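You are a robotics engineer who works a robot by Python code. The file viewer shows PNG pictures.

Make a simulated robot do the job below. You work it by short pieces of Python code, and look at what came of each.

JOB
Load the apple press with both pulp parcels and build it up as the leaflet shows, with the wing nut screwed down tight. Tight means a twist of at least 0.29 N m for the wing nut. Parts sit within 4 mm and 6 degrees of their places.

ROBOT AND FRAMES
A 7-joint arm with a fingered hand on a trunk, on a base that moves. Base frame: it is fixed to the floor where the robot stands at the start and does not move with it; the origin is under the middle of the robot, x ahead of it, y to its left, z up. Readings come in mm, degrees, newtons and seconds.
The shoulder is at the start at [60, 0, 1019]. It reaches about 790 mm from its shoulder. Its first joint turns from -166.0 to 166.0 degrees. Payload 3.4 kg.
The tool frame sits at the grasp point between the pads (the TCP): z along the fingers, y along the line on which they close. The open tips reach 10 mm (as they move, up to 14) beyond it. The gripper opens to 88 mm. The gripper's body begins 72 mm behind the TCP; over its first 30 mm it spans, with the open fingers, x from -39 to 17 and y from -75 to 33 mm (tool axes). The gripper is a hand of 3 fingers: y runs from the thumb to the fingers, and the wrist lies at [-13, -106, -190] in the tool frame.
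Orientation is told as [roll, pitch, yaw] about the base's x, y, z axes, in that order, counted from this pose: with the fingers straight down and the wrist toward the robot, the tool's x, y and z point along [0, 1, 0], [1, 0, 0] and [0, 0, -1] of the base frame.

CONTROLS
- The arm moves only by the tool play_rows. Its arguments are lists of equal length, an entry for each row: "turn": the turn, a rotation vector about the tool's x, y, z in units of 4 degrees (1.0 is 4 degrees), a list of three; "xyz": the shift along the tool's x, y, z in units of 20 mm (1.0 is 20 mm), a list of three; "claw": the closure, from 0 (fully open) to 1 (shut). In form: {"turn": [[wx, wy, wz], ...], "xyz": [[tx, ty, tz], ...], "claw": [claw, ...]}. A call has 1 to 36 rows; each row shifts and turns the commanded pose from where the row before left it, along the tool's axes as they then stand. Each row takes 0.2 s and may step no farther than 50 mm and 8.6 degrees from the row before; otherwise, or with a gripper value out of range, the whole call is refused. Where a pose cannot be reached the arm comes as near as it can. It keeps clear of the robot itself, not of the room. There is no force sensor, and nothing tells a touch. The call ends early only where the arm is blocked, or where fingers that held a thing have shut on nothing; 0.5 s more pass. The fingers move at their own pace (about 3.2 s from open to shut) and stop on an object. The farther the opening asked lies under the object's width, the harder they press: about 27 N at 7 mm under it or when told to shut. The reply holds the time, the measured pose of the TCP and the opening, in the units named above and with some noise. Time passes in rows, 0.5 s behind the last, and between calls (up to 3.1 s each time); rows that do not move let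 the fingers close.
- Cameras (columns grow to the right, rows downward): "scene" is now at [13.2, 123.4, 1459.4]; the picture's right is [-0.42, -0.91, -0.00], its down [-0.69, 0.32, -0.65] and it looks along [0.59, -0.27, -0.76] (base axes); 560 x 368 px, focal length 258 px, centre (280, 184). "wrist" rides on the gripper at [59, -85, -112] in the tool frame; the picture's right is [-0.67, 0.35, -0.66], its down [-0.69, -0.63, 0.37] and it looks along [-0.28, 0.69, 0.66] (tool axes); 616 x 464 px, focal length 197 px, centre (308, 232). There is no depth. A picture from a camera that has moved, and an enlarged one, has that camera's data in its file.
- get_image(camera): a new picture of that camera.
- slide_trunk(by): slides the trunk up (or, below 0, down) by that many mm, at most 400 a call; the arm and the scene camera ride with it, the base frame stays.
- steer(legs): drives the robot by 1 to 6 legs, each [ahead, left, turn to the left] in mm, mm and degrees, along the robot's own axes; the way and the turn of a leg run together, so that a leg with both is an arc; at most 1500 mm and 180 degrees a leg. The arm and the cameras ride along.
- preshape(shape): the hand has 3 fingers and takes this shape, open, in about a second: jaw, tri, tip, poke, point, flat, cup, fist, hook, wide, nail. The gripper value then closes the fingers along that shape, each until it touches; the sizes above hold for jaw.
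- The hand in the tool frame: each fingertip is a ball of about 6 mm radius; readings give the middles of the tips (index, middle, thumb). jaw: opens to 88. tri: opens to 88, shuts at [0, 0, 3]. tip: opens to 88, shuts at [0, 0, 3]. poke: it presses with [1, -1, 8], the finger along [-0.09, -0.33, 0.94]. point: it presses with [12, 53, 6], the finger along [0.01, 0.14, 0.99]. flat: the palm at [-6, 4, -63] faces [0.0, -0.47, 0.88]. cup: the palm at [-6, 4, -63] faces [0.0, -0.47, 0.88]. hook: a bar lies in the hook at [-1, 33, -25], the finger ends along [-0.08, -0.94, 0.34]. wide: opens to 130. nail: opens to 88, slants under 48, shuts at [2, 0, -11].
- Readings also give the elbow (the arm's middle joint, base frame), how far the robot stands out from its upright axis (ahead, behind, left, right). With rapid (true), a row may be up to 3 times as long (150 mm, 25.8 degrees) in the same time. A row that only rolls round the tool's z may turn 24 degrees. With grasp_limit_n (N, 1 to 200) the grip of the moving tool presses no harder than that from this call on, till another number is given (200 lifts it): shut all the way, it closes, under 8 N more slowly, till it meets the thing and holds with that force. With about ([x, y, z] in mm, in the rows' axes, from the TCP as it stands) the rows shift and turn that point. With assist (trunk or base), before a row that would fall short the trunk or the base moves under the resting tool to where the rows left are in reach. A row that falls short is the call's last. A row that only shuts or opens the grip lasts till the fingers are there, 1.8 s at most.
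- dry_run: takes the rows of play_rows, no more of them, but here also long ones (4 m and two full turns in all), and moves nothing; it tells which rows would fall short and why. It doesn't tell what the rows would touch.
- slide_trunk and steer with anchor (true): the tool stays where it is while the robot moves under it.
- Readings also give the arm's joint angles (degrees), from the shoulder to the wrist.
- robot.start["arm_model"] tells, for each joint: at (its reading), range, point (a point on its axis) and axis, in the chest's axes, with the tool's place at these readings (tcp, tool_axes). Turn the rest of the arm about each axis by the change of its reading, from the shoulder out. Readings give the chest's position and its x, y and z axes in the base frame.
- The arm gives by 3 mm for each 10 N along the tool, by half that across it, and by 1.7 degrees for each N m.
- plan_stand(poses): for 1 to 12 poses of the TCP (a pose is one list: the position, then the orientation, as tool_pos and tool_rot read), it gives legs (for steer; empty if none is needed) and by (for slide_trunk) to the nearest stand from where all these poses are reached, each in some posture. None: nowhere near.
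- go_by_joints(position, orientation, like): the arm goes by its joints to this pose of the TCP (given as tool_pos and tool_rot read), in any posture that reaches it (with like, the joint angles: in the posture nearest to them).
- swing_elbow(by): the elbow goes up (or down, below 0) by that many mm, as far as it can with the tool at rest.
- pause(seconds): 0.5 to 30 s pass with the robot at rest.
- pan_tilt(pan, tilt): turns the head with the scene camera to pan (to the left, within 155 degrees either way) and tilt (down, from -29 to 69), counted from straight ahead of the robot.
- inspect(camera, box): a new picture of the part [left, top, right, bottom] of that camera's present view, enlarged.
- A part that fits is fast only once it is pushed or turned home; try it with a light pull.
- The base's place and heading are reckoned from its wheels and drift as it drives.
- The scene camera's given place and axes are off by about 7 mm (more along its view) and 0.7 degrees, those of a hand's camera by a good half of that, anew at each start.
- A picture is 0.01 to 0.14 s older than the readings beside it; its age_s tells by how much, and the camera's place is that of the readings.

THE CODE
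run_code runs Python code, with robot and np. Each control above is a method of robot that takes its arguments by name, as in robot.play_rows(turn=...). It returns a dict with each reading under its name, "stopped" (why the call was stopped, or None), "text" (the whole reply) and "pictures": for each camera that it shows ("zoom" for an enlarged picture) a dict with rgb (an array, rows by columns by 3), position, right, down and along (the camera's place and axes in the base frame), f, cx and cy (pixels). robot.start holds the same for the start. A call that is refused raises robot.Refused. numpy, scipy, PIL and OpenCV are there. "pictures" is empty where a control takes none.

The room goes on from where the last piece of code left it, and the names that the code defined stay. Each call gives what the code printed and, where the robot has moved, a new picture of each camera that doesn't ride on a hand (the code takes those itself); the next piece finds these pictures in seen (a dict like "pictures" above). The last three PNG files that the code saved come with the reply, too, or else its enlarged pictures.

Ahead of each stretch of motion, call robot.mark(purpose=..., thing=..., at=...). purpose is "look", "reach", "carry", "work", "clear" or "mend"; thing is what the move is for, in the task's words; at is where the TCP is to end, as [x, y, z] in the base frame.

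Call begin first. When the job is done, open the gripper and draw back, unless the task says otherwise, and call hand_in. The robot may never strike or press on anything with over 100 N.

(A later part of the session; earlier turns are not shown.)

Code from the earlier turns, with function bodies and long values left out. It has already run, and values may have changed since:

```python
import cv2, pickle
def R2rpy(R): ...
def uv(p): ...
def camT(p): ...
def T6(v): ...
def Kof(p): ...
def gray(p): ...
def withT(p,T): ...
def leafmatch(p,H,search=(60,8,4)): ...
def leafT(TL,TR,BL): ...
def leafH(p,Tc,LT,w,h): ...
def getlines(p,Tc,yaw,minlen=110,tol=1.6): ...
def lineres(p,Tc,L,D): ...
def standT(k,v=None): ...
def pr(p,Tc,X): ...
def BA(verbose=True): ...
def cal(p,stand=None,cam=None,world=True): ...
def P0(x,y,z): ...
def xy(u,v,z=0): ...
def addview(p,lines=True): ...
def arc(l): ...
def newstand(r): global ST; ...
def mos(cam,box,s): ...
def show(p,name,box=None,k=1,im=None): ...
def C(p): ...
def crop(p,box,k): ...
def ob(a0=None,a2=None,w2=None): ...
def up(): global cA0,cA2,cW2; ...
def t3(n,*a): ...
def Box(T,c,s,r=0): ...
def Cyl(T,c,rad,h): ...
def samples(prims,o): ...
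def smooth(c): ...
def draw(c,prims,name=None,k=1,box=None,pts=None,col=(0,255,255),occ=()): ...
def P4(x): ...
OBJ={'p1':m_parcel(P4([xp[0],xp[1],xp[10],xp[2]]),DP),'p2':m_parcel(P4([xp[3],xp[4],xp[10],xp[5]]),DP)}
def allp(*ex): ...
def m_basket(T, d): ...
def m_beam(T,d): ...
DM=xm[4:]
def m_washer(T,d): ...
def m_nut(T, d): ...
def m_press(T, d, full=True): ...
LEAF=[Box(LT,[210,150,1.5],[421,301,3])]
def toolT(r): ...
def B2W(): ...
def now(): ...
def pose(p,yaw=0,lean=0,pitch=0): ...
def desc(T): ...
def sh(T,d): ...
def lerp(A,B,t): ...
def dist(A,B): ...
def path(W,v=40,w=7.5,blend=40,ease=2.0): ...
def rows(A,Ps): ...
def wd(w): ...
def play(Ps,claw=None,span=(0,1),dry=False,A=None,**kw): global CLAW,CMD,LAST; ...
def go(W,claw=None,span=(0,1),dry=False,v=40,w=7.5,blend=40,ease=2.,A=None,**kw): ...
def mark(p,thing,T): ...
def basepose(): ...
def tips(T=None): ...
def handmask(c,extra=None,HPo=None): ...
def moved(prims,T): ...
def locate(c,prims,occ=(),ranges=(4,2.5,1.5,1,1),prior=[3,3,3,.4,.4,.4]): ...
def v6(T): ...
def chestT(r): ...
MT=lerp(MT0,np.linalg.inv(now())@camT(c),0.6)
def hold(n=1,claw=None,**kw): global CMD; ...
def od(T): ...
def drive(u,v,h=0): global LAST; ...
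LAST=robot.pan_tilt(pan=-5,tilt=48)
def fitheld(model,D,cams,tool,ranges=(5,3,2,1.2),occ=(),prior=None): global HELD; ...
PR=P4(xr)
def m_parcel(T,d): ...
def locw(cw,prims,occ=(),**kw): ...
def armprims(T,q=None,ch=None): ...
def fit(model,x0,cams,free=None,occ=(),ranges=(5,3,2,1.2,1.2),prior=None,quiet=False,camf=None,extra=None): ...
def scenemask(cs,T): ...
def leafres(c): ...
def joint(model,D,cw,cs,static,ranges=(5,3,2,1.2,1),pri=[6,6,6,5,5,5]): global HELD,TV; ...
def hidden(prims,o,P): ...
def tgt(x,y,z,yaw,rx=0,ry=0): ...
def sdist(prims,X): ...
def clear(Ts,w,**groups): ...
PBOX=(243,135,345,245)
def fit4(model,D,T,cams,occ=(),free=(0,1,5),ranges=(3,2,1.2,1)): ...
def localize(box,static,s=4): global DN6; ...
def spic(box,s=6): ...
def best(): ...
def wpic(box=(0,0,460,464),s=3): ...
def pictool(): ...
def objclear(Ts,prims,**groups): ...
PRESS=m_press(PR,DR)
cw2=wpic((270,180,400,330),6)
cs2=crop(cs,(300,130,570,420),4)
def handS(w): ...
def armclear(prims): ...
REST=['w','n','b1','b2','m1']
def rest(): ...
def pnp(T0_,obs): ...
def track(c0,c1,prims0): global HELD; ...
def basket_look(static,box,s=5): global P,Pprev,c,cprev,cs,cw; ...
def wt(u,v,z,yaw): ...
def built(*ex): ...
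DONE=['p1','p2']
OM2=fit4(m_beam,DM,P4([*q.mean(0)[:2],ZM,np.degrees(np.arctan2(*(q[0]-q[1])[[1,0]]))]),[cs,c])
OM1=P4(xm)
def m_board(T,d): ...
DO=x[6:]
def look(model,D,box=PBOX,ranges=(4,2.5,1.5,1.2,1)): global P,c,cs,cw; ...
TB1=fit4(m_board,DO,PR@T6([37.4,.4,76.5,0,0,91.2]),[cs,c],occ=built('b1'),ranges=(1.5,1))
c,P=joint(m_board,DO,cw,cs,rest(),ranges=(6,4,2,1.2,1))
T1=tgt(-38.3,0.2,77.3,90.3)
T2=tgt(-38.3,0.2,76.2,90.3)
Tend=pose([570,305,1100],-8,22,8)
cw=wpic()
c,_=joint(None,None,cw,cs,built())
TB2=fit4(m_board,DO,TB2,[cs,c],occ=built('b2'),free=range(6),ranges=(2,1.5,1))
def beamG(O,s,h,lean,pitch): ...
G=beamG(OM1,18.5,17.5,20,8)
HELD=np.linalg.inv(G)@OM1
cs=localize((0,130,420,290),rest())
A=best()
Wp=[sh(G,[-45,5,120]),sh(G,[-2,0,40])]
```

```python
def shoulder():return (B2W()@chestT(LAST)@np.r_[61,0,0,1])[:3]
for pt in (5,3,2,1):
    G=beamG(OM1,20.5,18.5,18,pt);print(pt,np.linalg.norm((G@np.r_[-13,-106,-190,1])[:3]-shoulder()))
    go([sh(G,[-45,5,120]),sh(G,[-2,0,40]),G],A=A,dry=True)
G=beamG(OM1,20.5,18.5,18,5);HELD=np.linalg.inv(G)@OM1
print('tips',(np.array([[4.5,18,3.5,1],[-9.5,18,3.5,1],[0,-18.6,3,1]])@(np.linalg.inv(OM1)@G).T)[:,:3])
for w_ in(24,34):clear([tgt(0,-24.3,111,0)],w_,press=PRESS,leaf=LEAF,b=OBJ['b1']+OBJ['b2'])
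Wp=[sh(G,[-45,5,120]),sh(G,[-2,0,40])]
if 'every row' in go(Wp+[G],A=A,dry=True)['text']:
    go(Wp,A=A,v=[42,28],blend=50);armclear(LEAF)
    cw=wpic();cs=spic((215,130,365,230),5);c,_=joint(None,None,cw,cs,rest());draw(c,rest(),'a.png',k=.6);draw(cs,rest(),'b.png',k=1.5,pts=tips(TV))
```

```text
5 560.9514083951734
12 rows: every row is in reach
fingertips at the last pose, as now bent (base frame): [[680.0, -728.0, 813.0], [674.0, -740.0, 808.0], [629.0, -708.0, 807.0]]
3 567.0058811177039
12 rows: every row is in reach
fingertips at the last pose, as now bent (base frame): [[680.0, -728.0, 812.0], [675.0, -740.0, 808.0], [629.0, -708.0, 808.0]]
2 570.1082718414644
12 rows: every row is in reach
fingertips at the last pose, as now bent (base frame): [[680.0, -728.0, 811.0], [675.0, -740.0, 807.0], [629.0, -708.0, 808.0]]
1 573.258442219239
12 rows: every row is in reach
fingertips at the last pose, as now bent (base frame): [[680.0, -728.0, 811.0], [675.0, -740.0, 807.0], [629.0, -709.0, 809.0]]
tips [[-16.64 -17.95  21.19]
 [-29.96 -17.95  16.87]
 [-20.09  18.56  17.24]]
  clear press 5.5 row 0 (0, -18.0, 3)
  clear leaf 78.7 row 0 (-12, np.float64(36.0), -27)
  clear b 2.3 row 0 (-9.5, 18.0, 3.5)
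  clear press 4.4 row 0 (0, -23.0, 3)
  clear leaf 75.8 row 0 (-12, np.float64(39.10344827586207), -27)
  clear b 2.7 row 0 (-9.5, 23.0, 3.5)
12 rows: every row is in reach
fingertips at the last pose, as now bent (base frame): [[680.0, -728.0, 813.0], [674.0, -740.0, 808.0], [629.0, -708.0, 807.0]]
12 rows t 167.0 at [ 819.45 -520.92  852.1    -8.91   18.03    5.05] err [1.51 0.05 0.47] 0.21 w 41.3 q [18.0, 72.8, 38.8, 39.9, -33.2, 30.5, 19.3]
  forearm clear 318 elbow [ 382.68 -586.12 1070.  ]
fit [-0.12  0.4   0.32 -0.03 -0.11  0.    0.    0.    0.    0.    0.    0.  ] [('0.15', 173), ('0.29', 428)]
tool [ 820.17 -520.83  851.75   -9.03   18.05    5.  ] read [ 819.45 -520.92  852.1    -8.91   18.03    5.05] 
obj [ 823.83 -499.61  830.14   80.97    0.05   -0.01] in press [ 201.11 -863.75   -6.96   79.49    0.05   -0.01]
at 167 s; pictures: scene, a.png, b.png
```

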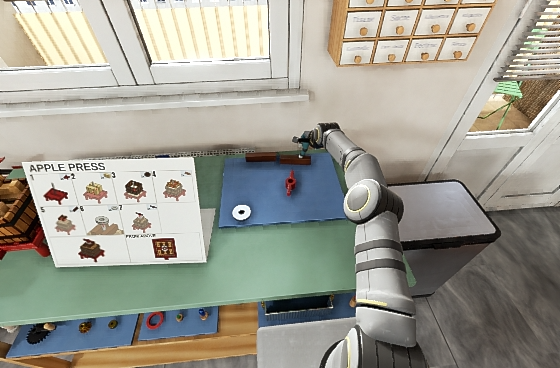

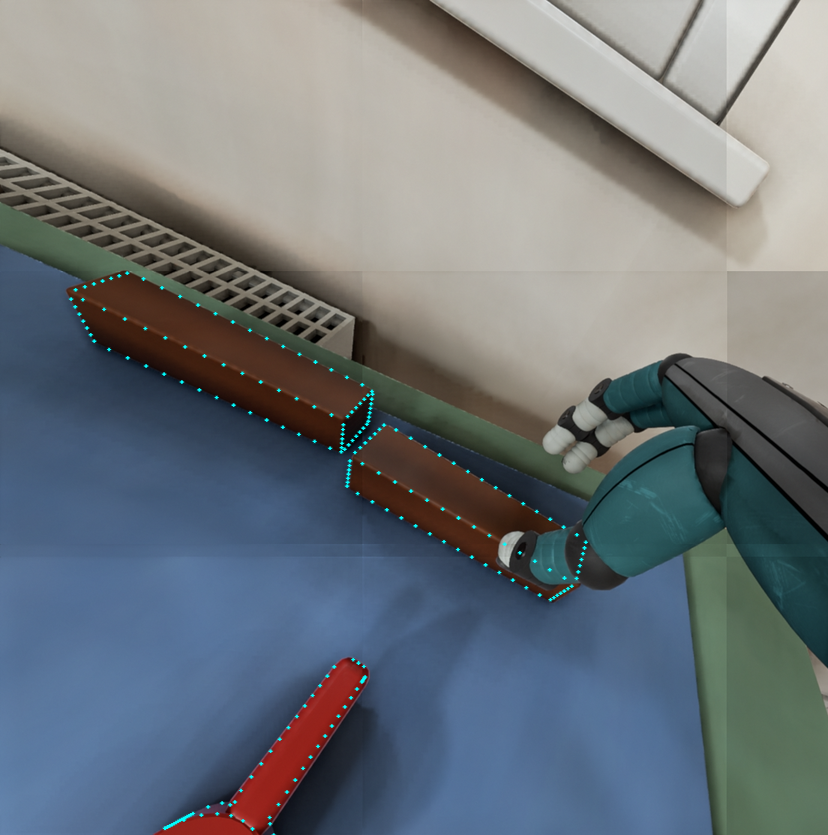

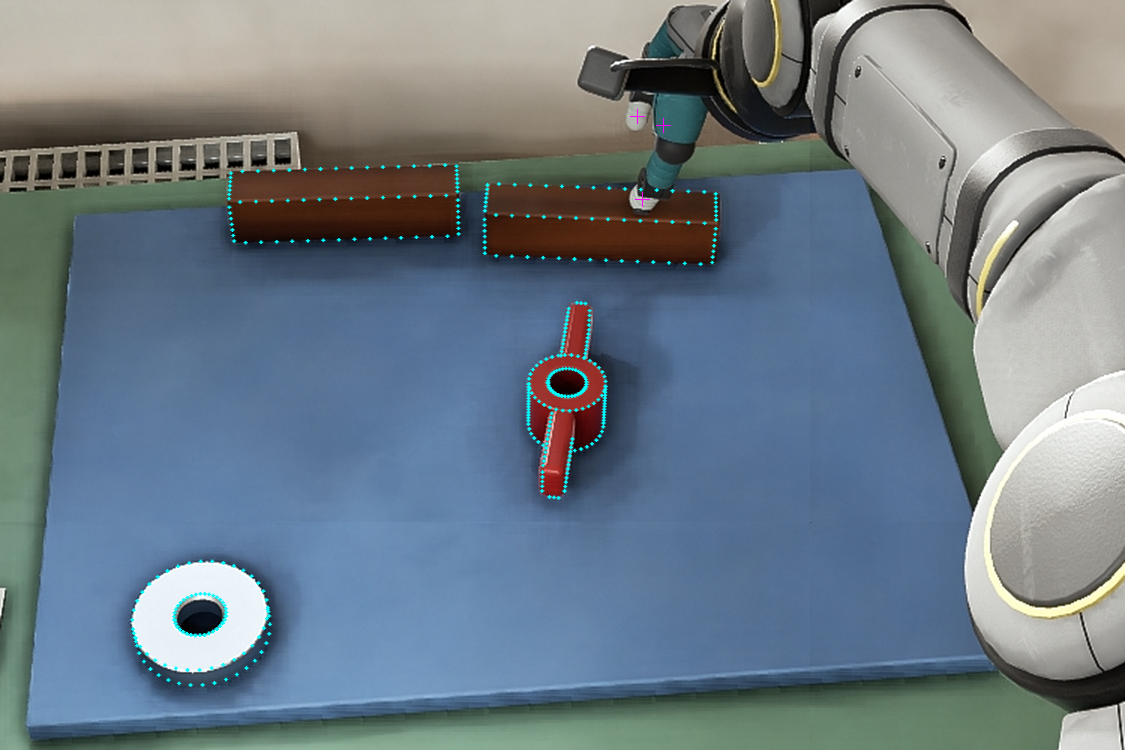

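```python
go([G],A=TV,v=14,claw=wd(37))
play([G],[1],A=G,grasp_limit_n=14);print(LAST['fingertips'])
if 12<LAST['gripper_width']<30:
    REST.remove('m1')
    mark('carry','first beam',tgt(0,-24.3,111,0))
    go([sh(G,[-6,0,60]),pose([730,-515,980],-20,18,5),wt(565,-500,1078,50)],A=G,v=[14,38,40],w=7.5,blend=[20,60],ease=2)
cw=wpic();cs=spic((215,90,365,230),5)
c,P=joint(m_beam,DM,cw,cs,rest(),ranges=(6,4,2,1.2,1));armclear(LEAF)
draw(cs,P,'b.png',k=1.2);draw(c,P,'a.png',box=(400,450,1300,1200))
```

```text
5 rows t 168.3 at [ 820.45 -520.02  812.2    -8.85   18.04    4.94] err [0.5  0.95 0.57] 0.31 w 36.2 q [17.5, 77.1, 37.8, 39.2, -33.2, 26.8, 18.5]
1 rows t 169.7 at [ 819.33 -521.58  811.9    -8.91   18.13    5.05] err [-0.62 -0.61  0.27] 0.26 w 20.0 q [17.4, 77.2, 37.7, 39.0, -33.2, 26.8, 18.5]
[[4.7, 13.3, 2.7], [-8.8, 15.4, 2.7], [0.9, -16.6, 1.2]]
15 rows t 173.7 at [ 550.42 -515.35 1102.    -39.82   17.93    5.05] err [-0.53  0.95  2.37] 0.18 w 19.1 q [26.1, -15.3, 27.8, 111.9, -15.4, 41.1, 58.4]
fit [-0.86  1.58  0.46  0.12  0.08  0.13 -0.12 -0.6  -3.3  -1.97 -0.69  0.25] [('0.25', 419), ('0.29', 392)]
tool [ 550.91 -516.22 1098.78  -40.     18.03    4.81] read [ 550.42 -515.35 1102.    -39.82   17.93    5.05] 
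obj [ 564.11 -501.   1079.99   49.17   -1.52   -0.81] in press [ -58.56 -858.43  242.88   47.69   -1.54   -0.77]
  forearm clear 357 elbow [ 102.64 -494.01 1278.1 ]
at 174 s; pictures: scene, b.png, a.png
```

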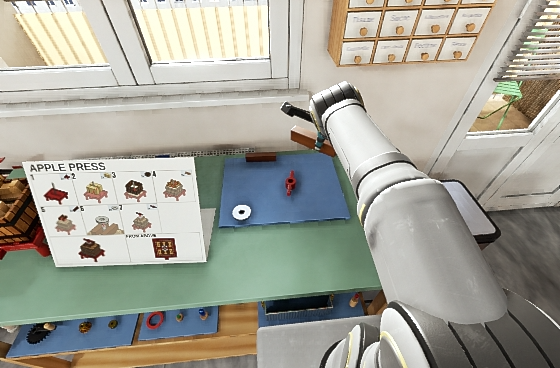

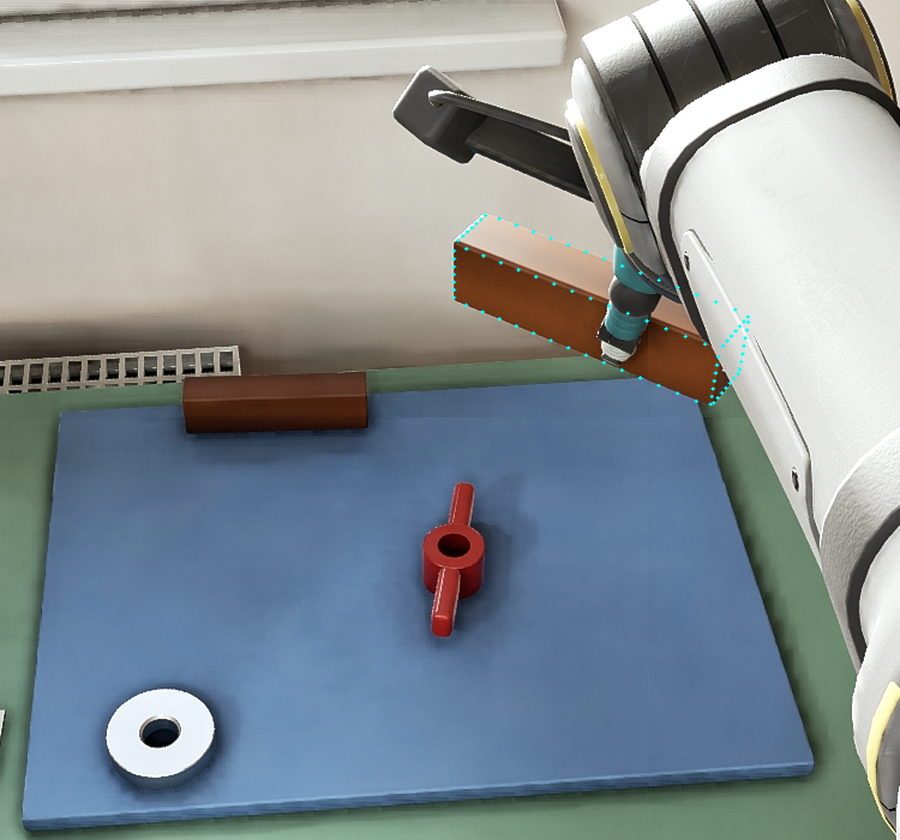

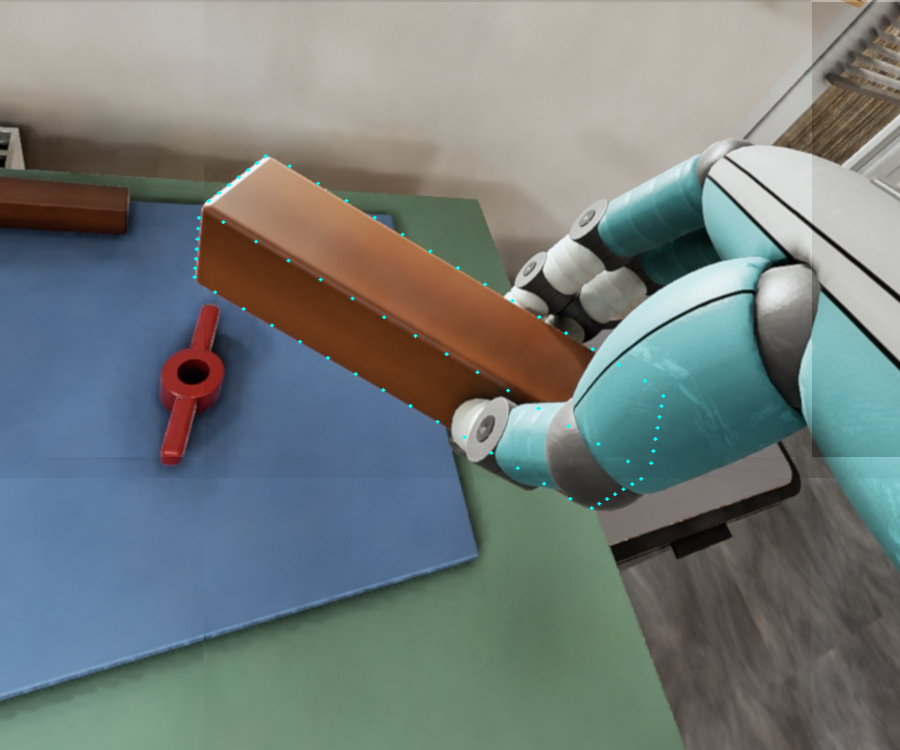

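```python
drive(63,310,0)
cs=localize((235,125,520,250),built())
look(m_beam,DM,(235,95,355,245))
print('tips in beam',(np.c_[LAST['fingertips'],np.ones(3)]@np.linalg.inv(HELD).T)[:,:3])
for w_ in(21,32):clear([tgt(0,-24.2,111,0.5)],w_,press=PRESS,leaf=LEAF,b=OBJ['b1']+OBJ['b2'])
Wp=[tgt(-8,-33,190,4),tgt(-2,-27,128,0.5)]
Ps=path([TV]+Wp,v=6,blend=25);clear(Ps,24,leaf=LEAF,press=PRESS);objclear(Ps,m_beam(HELD,DM),press=PRESS,leaf=LEAF,b=OBJ['b1']+OBJ['b2'])
r=go(Wp,A=TV,v=24,blend=25,dry=True);draw(cs,P+built(),'b.png',k=1.2)
```

```text
leg [ -7.35 836.06  -0.02] None t 178.2 [ 64.58 314.8   -0.58] [511.0, 273.0, 276.0, 281.0] w 19.1
leaflet pts 50 0.05
fit [-0.3   0.02  0.02 -0.   -0.1  -0.1   0.   -0.    0.  ] [('0.38', 1707)]
stand [-1.65 -4.47  0.08 -0.   -0.12 -0.13  0.02 -0.    0.  ] [ 64.16 310.06  -0.5 ]
leaflet pts 23 0.28
fit [ 0.43  1.58  0.27 -0.24  0.21  0.08 -0.07  0.7   0.39  4.35 -0.02  1.54] [('0.25', 1528), ('0.28', 1679)]
tool [ 543.25  319.71 1100.35  -40.37   18.05    5.1 ] read [ 542.89  319.06 1100.1   -40.47   17.94    4.94] 
obj [ 556.13  335.31 1081.3    48.63    1.39    2.42] in press [-44.9  -22.19 244.2   47.15   1.46   2.38]
tips in beam [[-15.23 -13.12  19.58]
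 [-27.77 -14.21  14.93]
 [-18.98  16.59  15.84]]
  clear press 5.4 row 0 (0, -16.5, 3)
  clear leaf 79.5 row 0 (-12, np.float64(35.166666666666664), -27)
  clear b 0.1 row 0 (-9.5, 16.5, 3.5)
  clear press 4.0 row 0 (0, -22.0, 3)
  clear leaf 76.4 row 0 (-12, np.float64(38.48275862068966), -27)
  clear b 0.8 row 0 (-9.5, 22.0, 3.5)
  clear leaf 79.8 row 22 (-12, np.float64(36.0), -27)
  clear press 7.8 row 22 (0, -18.0, 3)
  obj clear press 6.3 row 22 of 23
  obj clear leaf 98.1 row 14 of 23
  obj clear b 8.6 row 22 of 23
10 rows: every row is in reach
fingertips at the last pose, as now bent (base frame): [[652.0, 154.0, 985.0], [639.0, 156.0, 980.0], [655.0, 185.0, 980.0]]
at 178 s; pictures: scene, b.png
```

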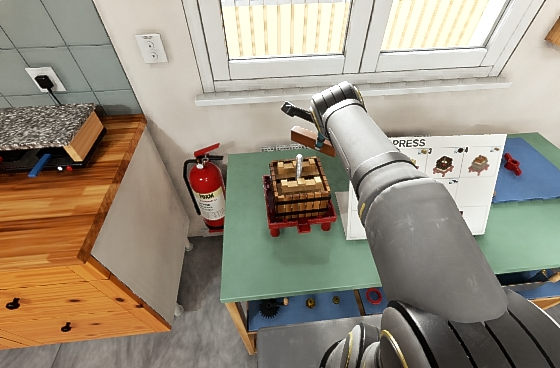

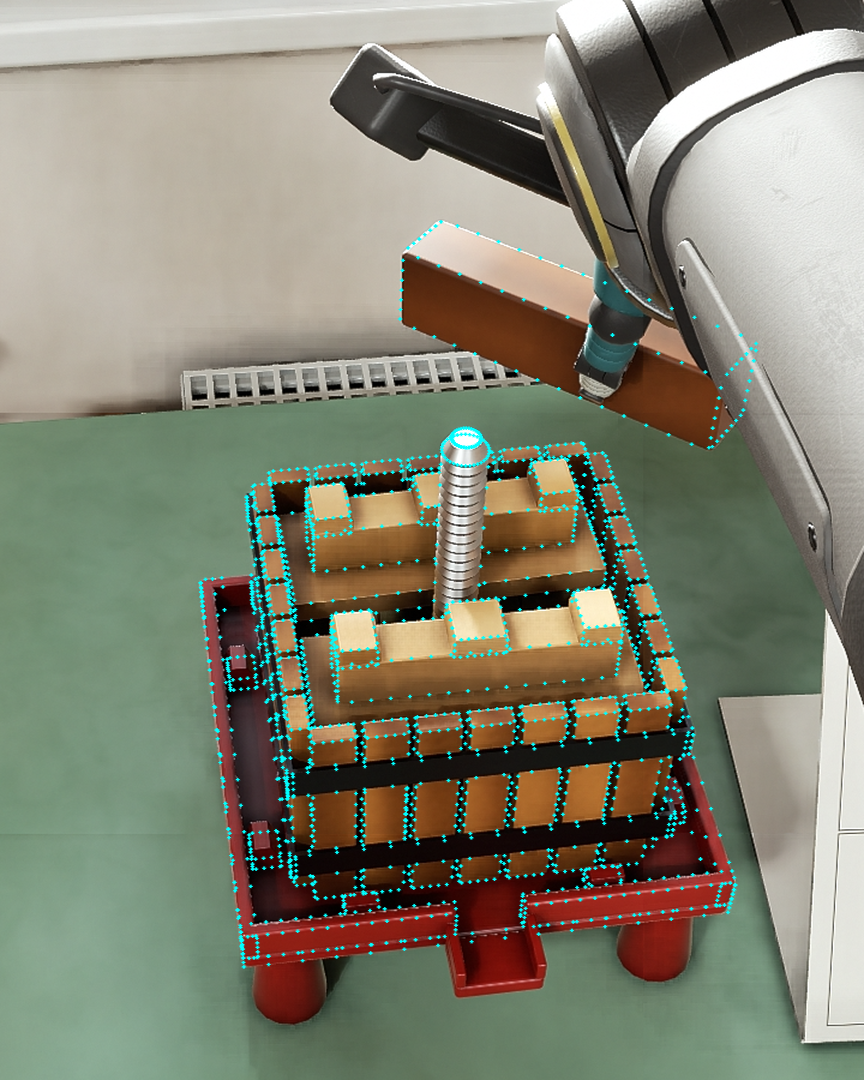

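```python
HELD=T6([0,0,0,-2,0,-.5])@HELD
def look(model,D,box=PBOX,ranges=(4,2.5,1.5,1.2,1),pri=[6,6,6,5,5,5]):
    global cw,cs,c,P
    cw=wpic();cs=spic(box);c,P=joint(model,D,cw,cs,built(),ranges=ranges,pri=pri)
Wp=[tgt(-8,-33,190,4),tgt(-2,-27,128,0.5)]
mark('carry','first beam',tgt(0,-24.3,111,0))
go(Wp,A=TV,v=24,blend=25)
look(m_beam,DM,pri=[.5,.5,.5,2,2,2]);armclear(LEAF)
draw(cs,P+built(),'a.png',k=1);draw(c,P+built(),'b.png',box=(150,350,1300,1350))
```

```text
10 rows t 180.9 at [578.06 329.57 982.8  -86.44  18.31   5.9 ] err [-0.69 -1.59 -1.17] 0.33 w 18.8 q [18.6, 23.7, 46.9, 99.1, -64.3, 80.7, 141.2]
leaflet pts 21 0.17
fit [ 2.92  0.39  0.59  0.27 -0.12 -0.04  0.2  -0.43  0.33 -1.83 -1.23 -3.98] [('0.28', 1169), ('0.27', 1074)]
tool [580.48 330.73 983.23 -86.48  18.07   5.67] read [578.06 329.57 982.8  -86.44  18.31   5.9 ] 
obj [600.46 331.75 963.35   5.18  -2.97   1.89] in press [ -0.68 -26.89 126.25   3.69  -2.92   1.97]
  forearm clear 233 elbow [ 248.44  295.28 1250.1 ]
at 181 s; pictures: scene, a.png, b.png
```

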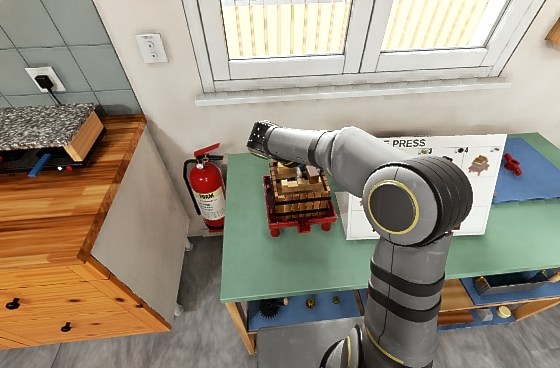

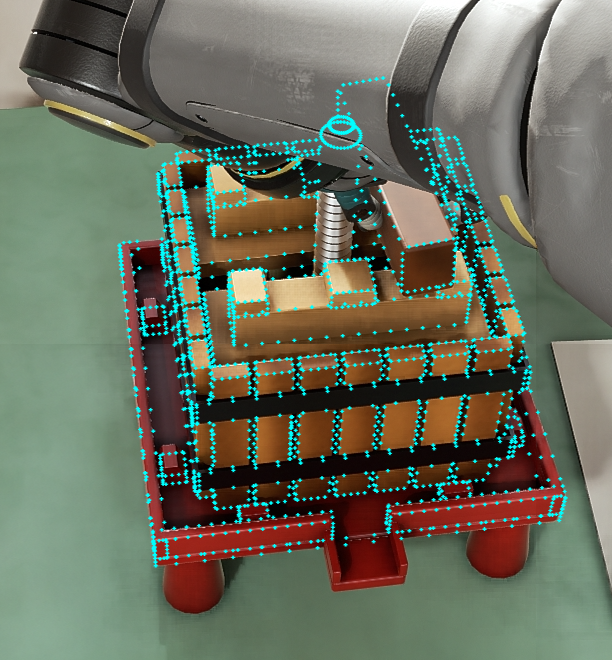

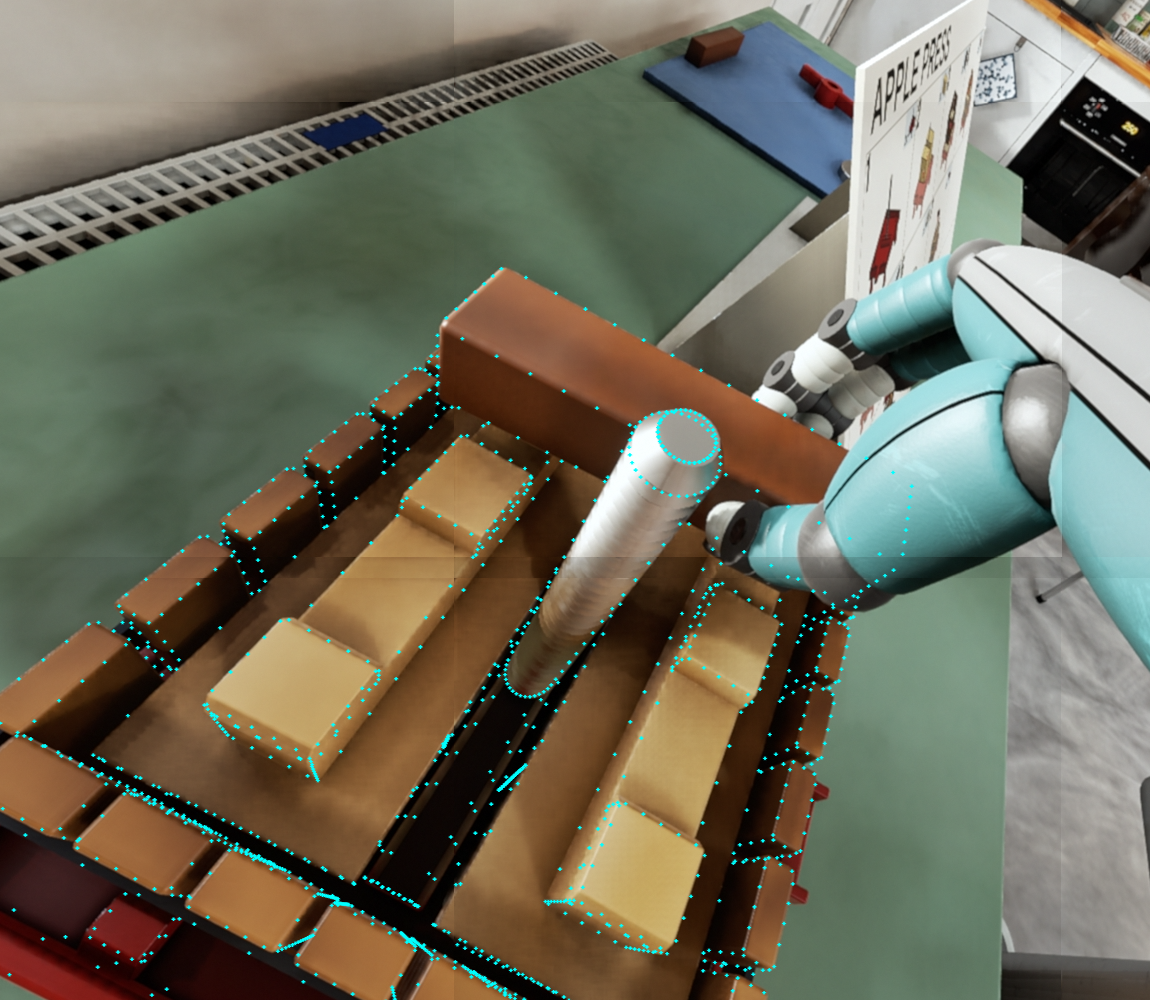

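```python
def m_beam(T,d): return [Box(T,[0,0,d[2]/2],d[:3])]
def fine(model,D,box,k=3,wbox=(170,190,350,330),ranges=(2,1.5,1,.8)):
    global HELD,P,cs2,cw2
    cs2=spic(box);cw2=withT(wpic(wbox,6),TV@MT)
    m=np.zeros(cs2['rgb'].shape[:2],np.uint8);Tc=camT(cs2)
    e=(B2W()@np.r_[LAST['elbow'],1])[:3];S=[((TV@np.r_[a,1])[:3],r+1) for a,r in handS(abs(LAST['fingertips'][0][1]-LAST['fingertips'][2][1])-12)];w_=(TV@np.r_[-13,-106,-190,1])[:3]
    for X,r in S+[(w_+(e-w_)*t,36+18*t) for t in np.linspace(0,1,12)]:
        d=(X-Tc[:3,3])@Tc[:3,2];q=pr(cs2,Tc,X)[0];cv2.circle(m,(int(q[0]),int(q[1])),int(r*cs2['f']/d),1,-1)
    cs2['mask']=m>0
    T=fit4(model,D,TV@HELD,[cw2,cs2],occ=built(),free=range(6),ranges=ranges);HELD=np.linalg.inv(TV)@T;P=model(T,D)
    draw(cs2,P,'a.png',k=k,occ=built());draw(cw2,P,'b.png',occ=built())
fine(m_beam,DM,(280,155,330,205))
print('tips in beam',(np.c_[LAST['fingertips'],np.ones(3)]@np.linalg.inv(HELD).T)[:,:3],LAST['fingertips'])
```

```text
fit [ 0.09 -0.06 -0.13 -0.12  0.39 -0.36] [('0.07', 43)]
[600.55 331.69 963.23   4.79  -3.12   2.27] in press [ -0.59 -26.95 126.12   3.31  -3.06   2.35]
tips in beam [[-16.36 -13.86  18.77]
 [-29.86 -15.22  13.31]
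 [-19.79  16.48  15.62]] [[4.7, 13.3, 2.7], [-9.8, 15.2, 3.2], [-0.8, -16.9, 2.7]]
at 181 s; pictures: a.png, b.png
```

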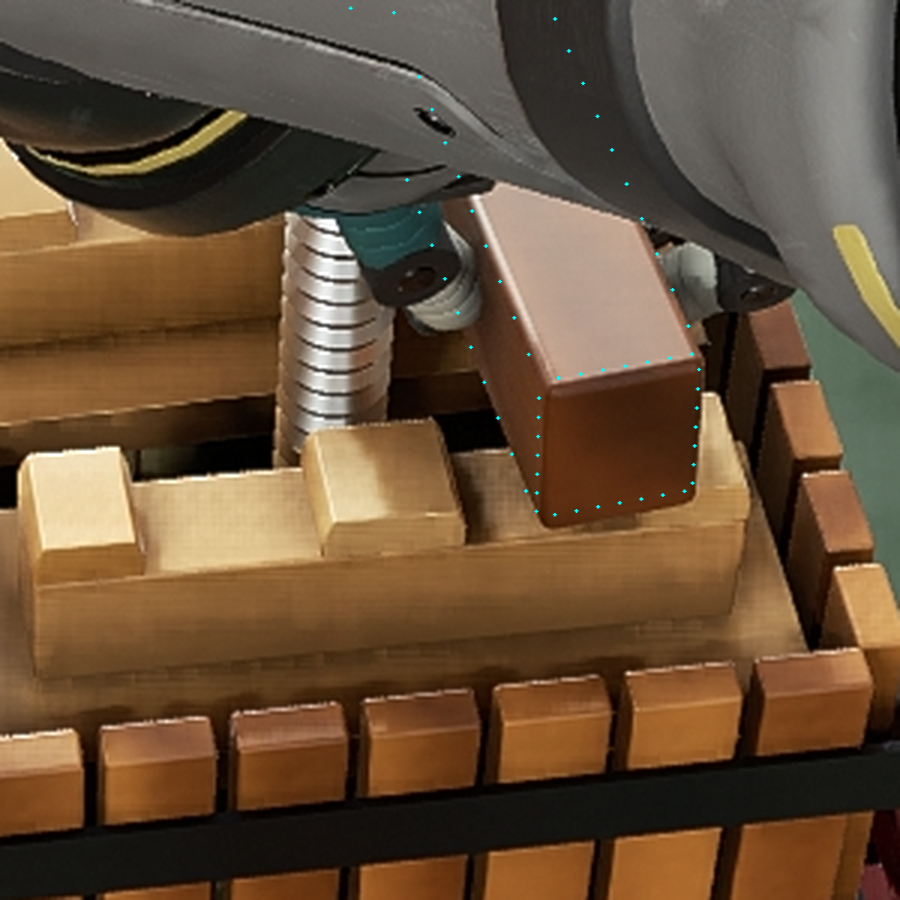

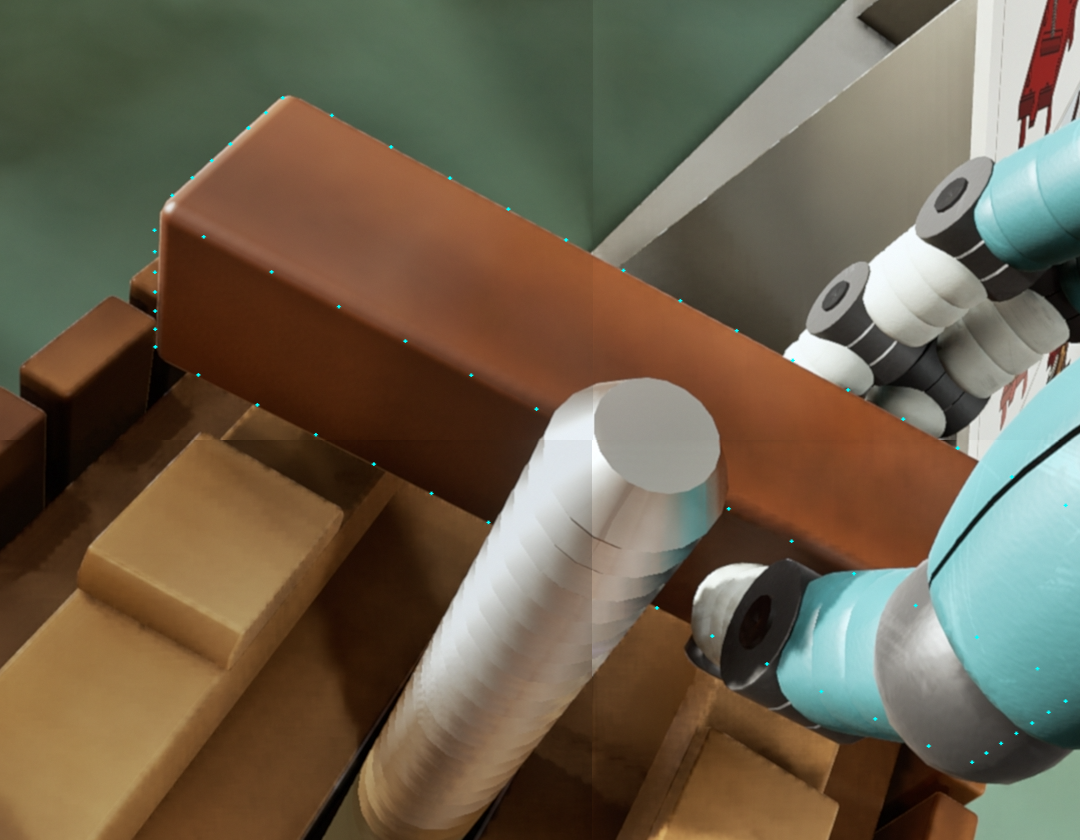

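```python
L_=58.
ob_=[(cs2,np.array(q)/3,X) for q,X in [((551,386),(-L_,12,28)),((702,359),(-L_,-12,28)),((547,530),(-L_,12,0)),((696,499),(-L_,-12,0))]]+[(cw2,q,X) for q,X in [((287,93),(L_,-12,28)),((161,206),(L_,12,28)),((156,357),(L_,12,0))]]
T=pnp(TV@HELD,ob_*1+ob_[:4]*5);print(od(np.linalg.inv(PR)@T))
m=np.ones(cs2['rgb'].shape[:2],np.uint8);cv2.fillPoly(m,[np.int32(np.array([[470,200],[640,225],[740,400],[720,560],[520,560],[460,350],[495,300]])/3)],0);cs2['mask']=m>0
def m_beam(T,d): return [Box(T,[0,0,14],np.array(d[:3]))]
x=fit(lambda x:m_beam(T@T6(x[:6]),x[6:]),np.r_[np.zeros(6),115.5,23.4,27.4],[cw2,cs2],occ=built(),ranges=(1.5,1,.8),prior=[5]*6+[.6,.3,.3]);T=T@T6(x[:6]);DM=x[6:]
print(od(np.linalg.inv(PR)@T));HELD=np.linalg.inv(TV)@T;P=m_beam(T,DM);OBJ['m2']=m_beam(OM2,DM)
print('tips in beam',(np.c_[LAST['fingertips'],np.ones(3)]@np.linalg.inv(HELD).T)[:,:3])
draw(cs2,P,'a.png',k=3,occ=built());draw(cw2,P,'b.png',occ=built(),k=.8)
for TB_ in(TB1,TB2):print((np.linalg.inv(PR)@TB_@np.r_[-24.5,0,34,1])[:3],(np.linalg.inv(PR)@TB_@np.r_[24.5,0,34,1])[:3])
for w_ in(20,32):clear([tgt(0,-24.4,111,0.5)],w_,press=PRESS,leaf=LEAF,b=OBJ['b1']+OBJ['b2'])
```

```text
pnp [-1.  1.  2.  1. -2. -2.  1. -1.  4.  2. -2.  4. -1. -5. -1.  1.  2.  1. -2. -2.  1. -1. -1.  1.  2.  1. -2. -2.  1. -1. -1.  1.  2.  1. -2. -2.  1.
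 -1. -1.  1.  2.  1. -2. -2.  1. -1. -1.  1.  2.  1. -2. -2.  1. -1.]
[  0.45 -28.19 123.77   3.5   -2.08   1.83]
fit [ -0.88   1.64   2.77  -0.14  -0.63   0.72 115.65  23.63  27.51] [('0.18', 42), ('0.16', 31)]
[ -0.44 -26.51 126.51   4.24  -2.18   1.19]
tips in beam [[-16.34 -13.77  18.9 ]
 [-29.98 -14.99  13.74]
 [-19.38  16.58  15.39]]
[ 37.39 -23.96 110.5 ] [ 36.1   25.02 110.5 ]
[-38.25 -24.61 111.38] [-37.83  24.38 111.19]
  clear press 5.1 row 0 (0, -16.0, 3)
  clear leaf 78.7 row 0 (-12, np.float64(34.888888888888886), -27)
  clear b -1.0 row 0 (-9.5, 16.0, 3.5)
  clear press 3.0 row 0 (0, -22.0, 3)
  clear leaf 75.4 row 0 (-12, np.float64(38.48275862068966), -27)
  clear b -0.7 row 0 (-9.5, 22.0, 3.5)
at 181 s; pictures: a.png, b.png
```

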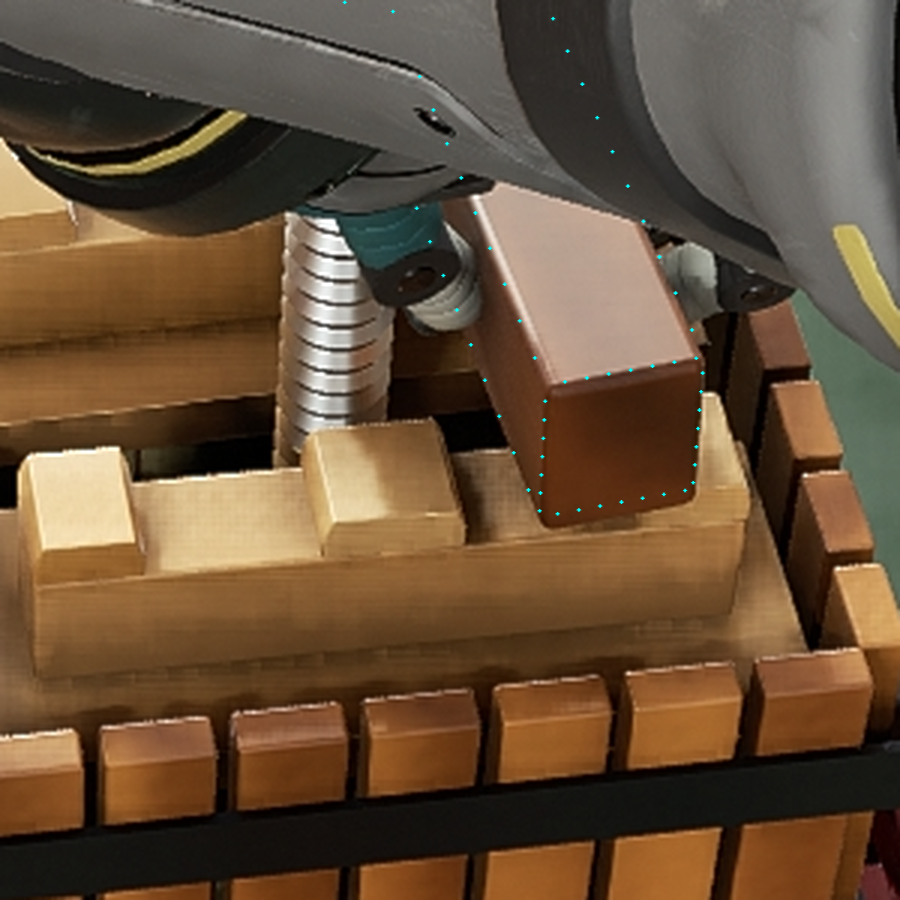

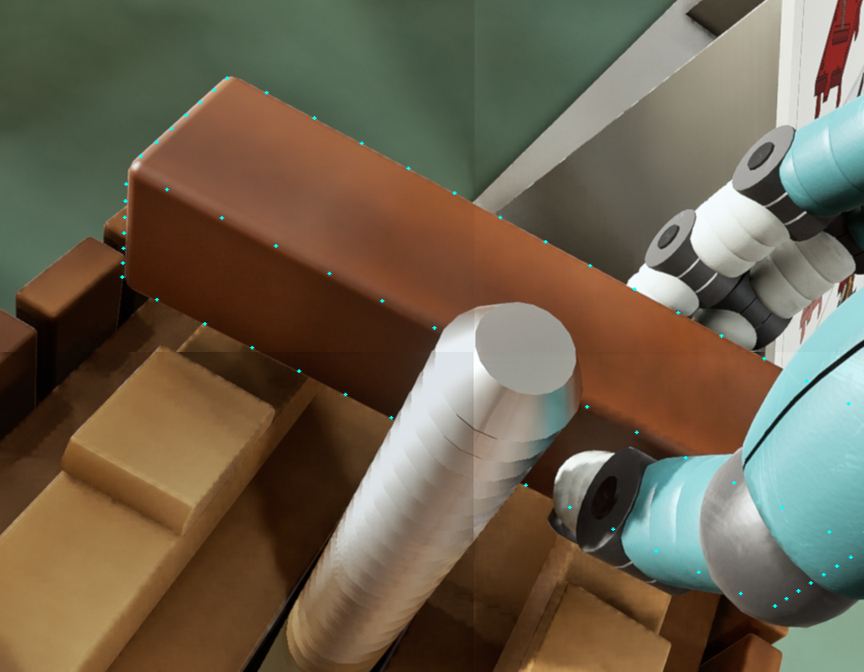

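```python
T=PR@T6([0,-27.4,124.8,-2.1,1.5,0])@T6([0,0,0,0,0,3.9]);HELD=np.linalg.inv(TV)@T
go([tgt(0,-24.4,121,0.5)],A=TV,v=3,w=2.5)
look(None,None);P=m_beam(TV@HELD,DM)
cs2=spic((280,155,330,205));cw2=withT(wpic((170,190,350,330),6),TV@MT)
draw(cs2,P,'a.png',k=3,occ=built());draw(cw2,P+built(),'b.png')
```

```text
4 rows t 182.1 at [577.32 333.31 978.5  -90.6   19.97   3.51] err [-2.51 -0.9  -0.37] 0.33 w 18.9 q [19.4, 25.1, 48.5, 98.5, -63.8, 81.6, 145.5]
leaflet pts 20 0.12
fit [ 1.32  1.19  1.05  0.11 -0.17 -0.01  0.    0.    0.    0.    0.    0.  ] [('0.22', 1196), ('0.28', 1130)]
tool [580.2  334.45 978.61 -90.6   19.7    3.38] read [577.32 333.31 978.5  -90.6   19.97   3.51] 
obj [601.48 334.56 957.87   2.     0.11  -0.07] in press [  0.41 -24.12 120.77   0.52   0.11  -0.07]
at 182 s; pictures: scene, a.png, b.png
```

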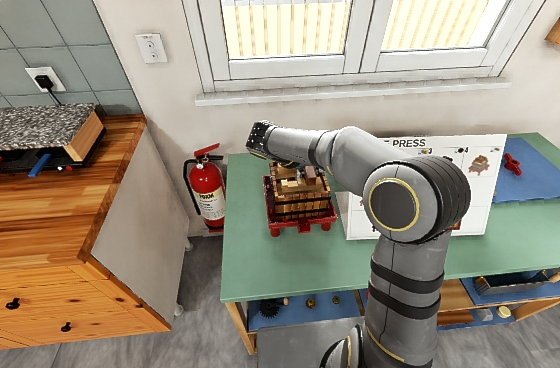

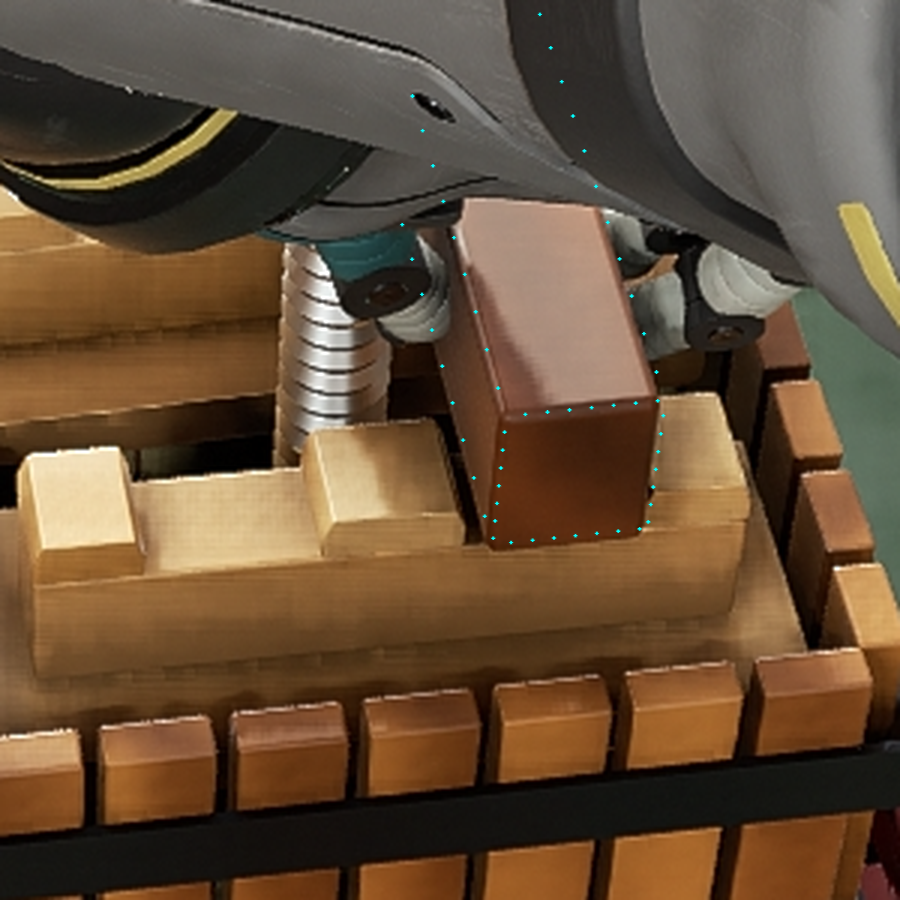

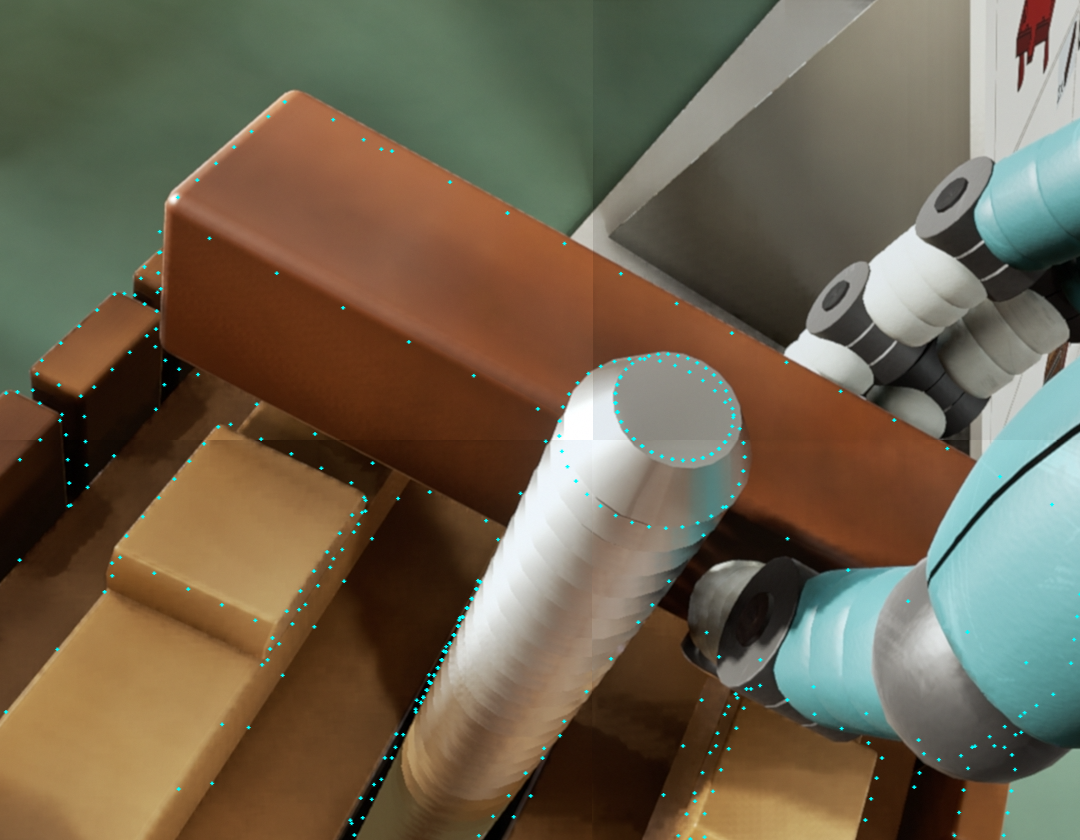

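```python
go([tgt(0.3,-24.2,111.3,0.9)],A=TV,v=4,w=2.5)
look(None,None);P=m_beam(TV@HELD,DM)
cs2=spic((280,155,330,205));cw2=withT(wpic((170,170,350,330),6),TV@MT)
draw(cs2,m_beam(PR@T6([0,-24.3,111,0,0,0]),DM),'a.png',k=3,occ=built());draw(cw2,m_beam(PR@T6([0,-24.3,111,0,0,0]),DM)+built(),'b.png')
```

```text
5 rows t 183.7 at [578.2  333.87 971.   -90.5   19.97   3.51] err [-1.92 -0.4   1.83] 0.46 w 18.9 q [19.0, 25.7, 47.9, 99.4, -64.4, 80.8, 146.7]
leaflet pts 20 0.19
fit [ 0.78 -0.15  0.02  0.09 -0.18 -0.04  0.    0.    0.    0.    0.    0.  ] [('0.24', 1198), ('0.27', 1053)]
tool [580.01 334.22 969.89 -90.58  19.66   3.39] read [578.2  333.87 971.   -90.5   19.97   3.51] 
obj [601.27 334.33 949.14   2.02   0.11  -0.03] in press [  0.2  -24.34 112.03   0.54   0.1   -0.03]
at 184 s; pictures: scene, a.png, b.png
```

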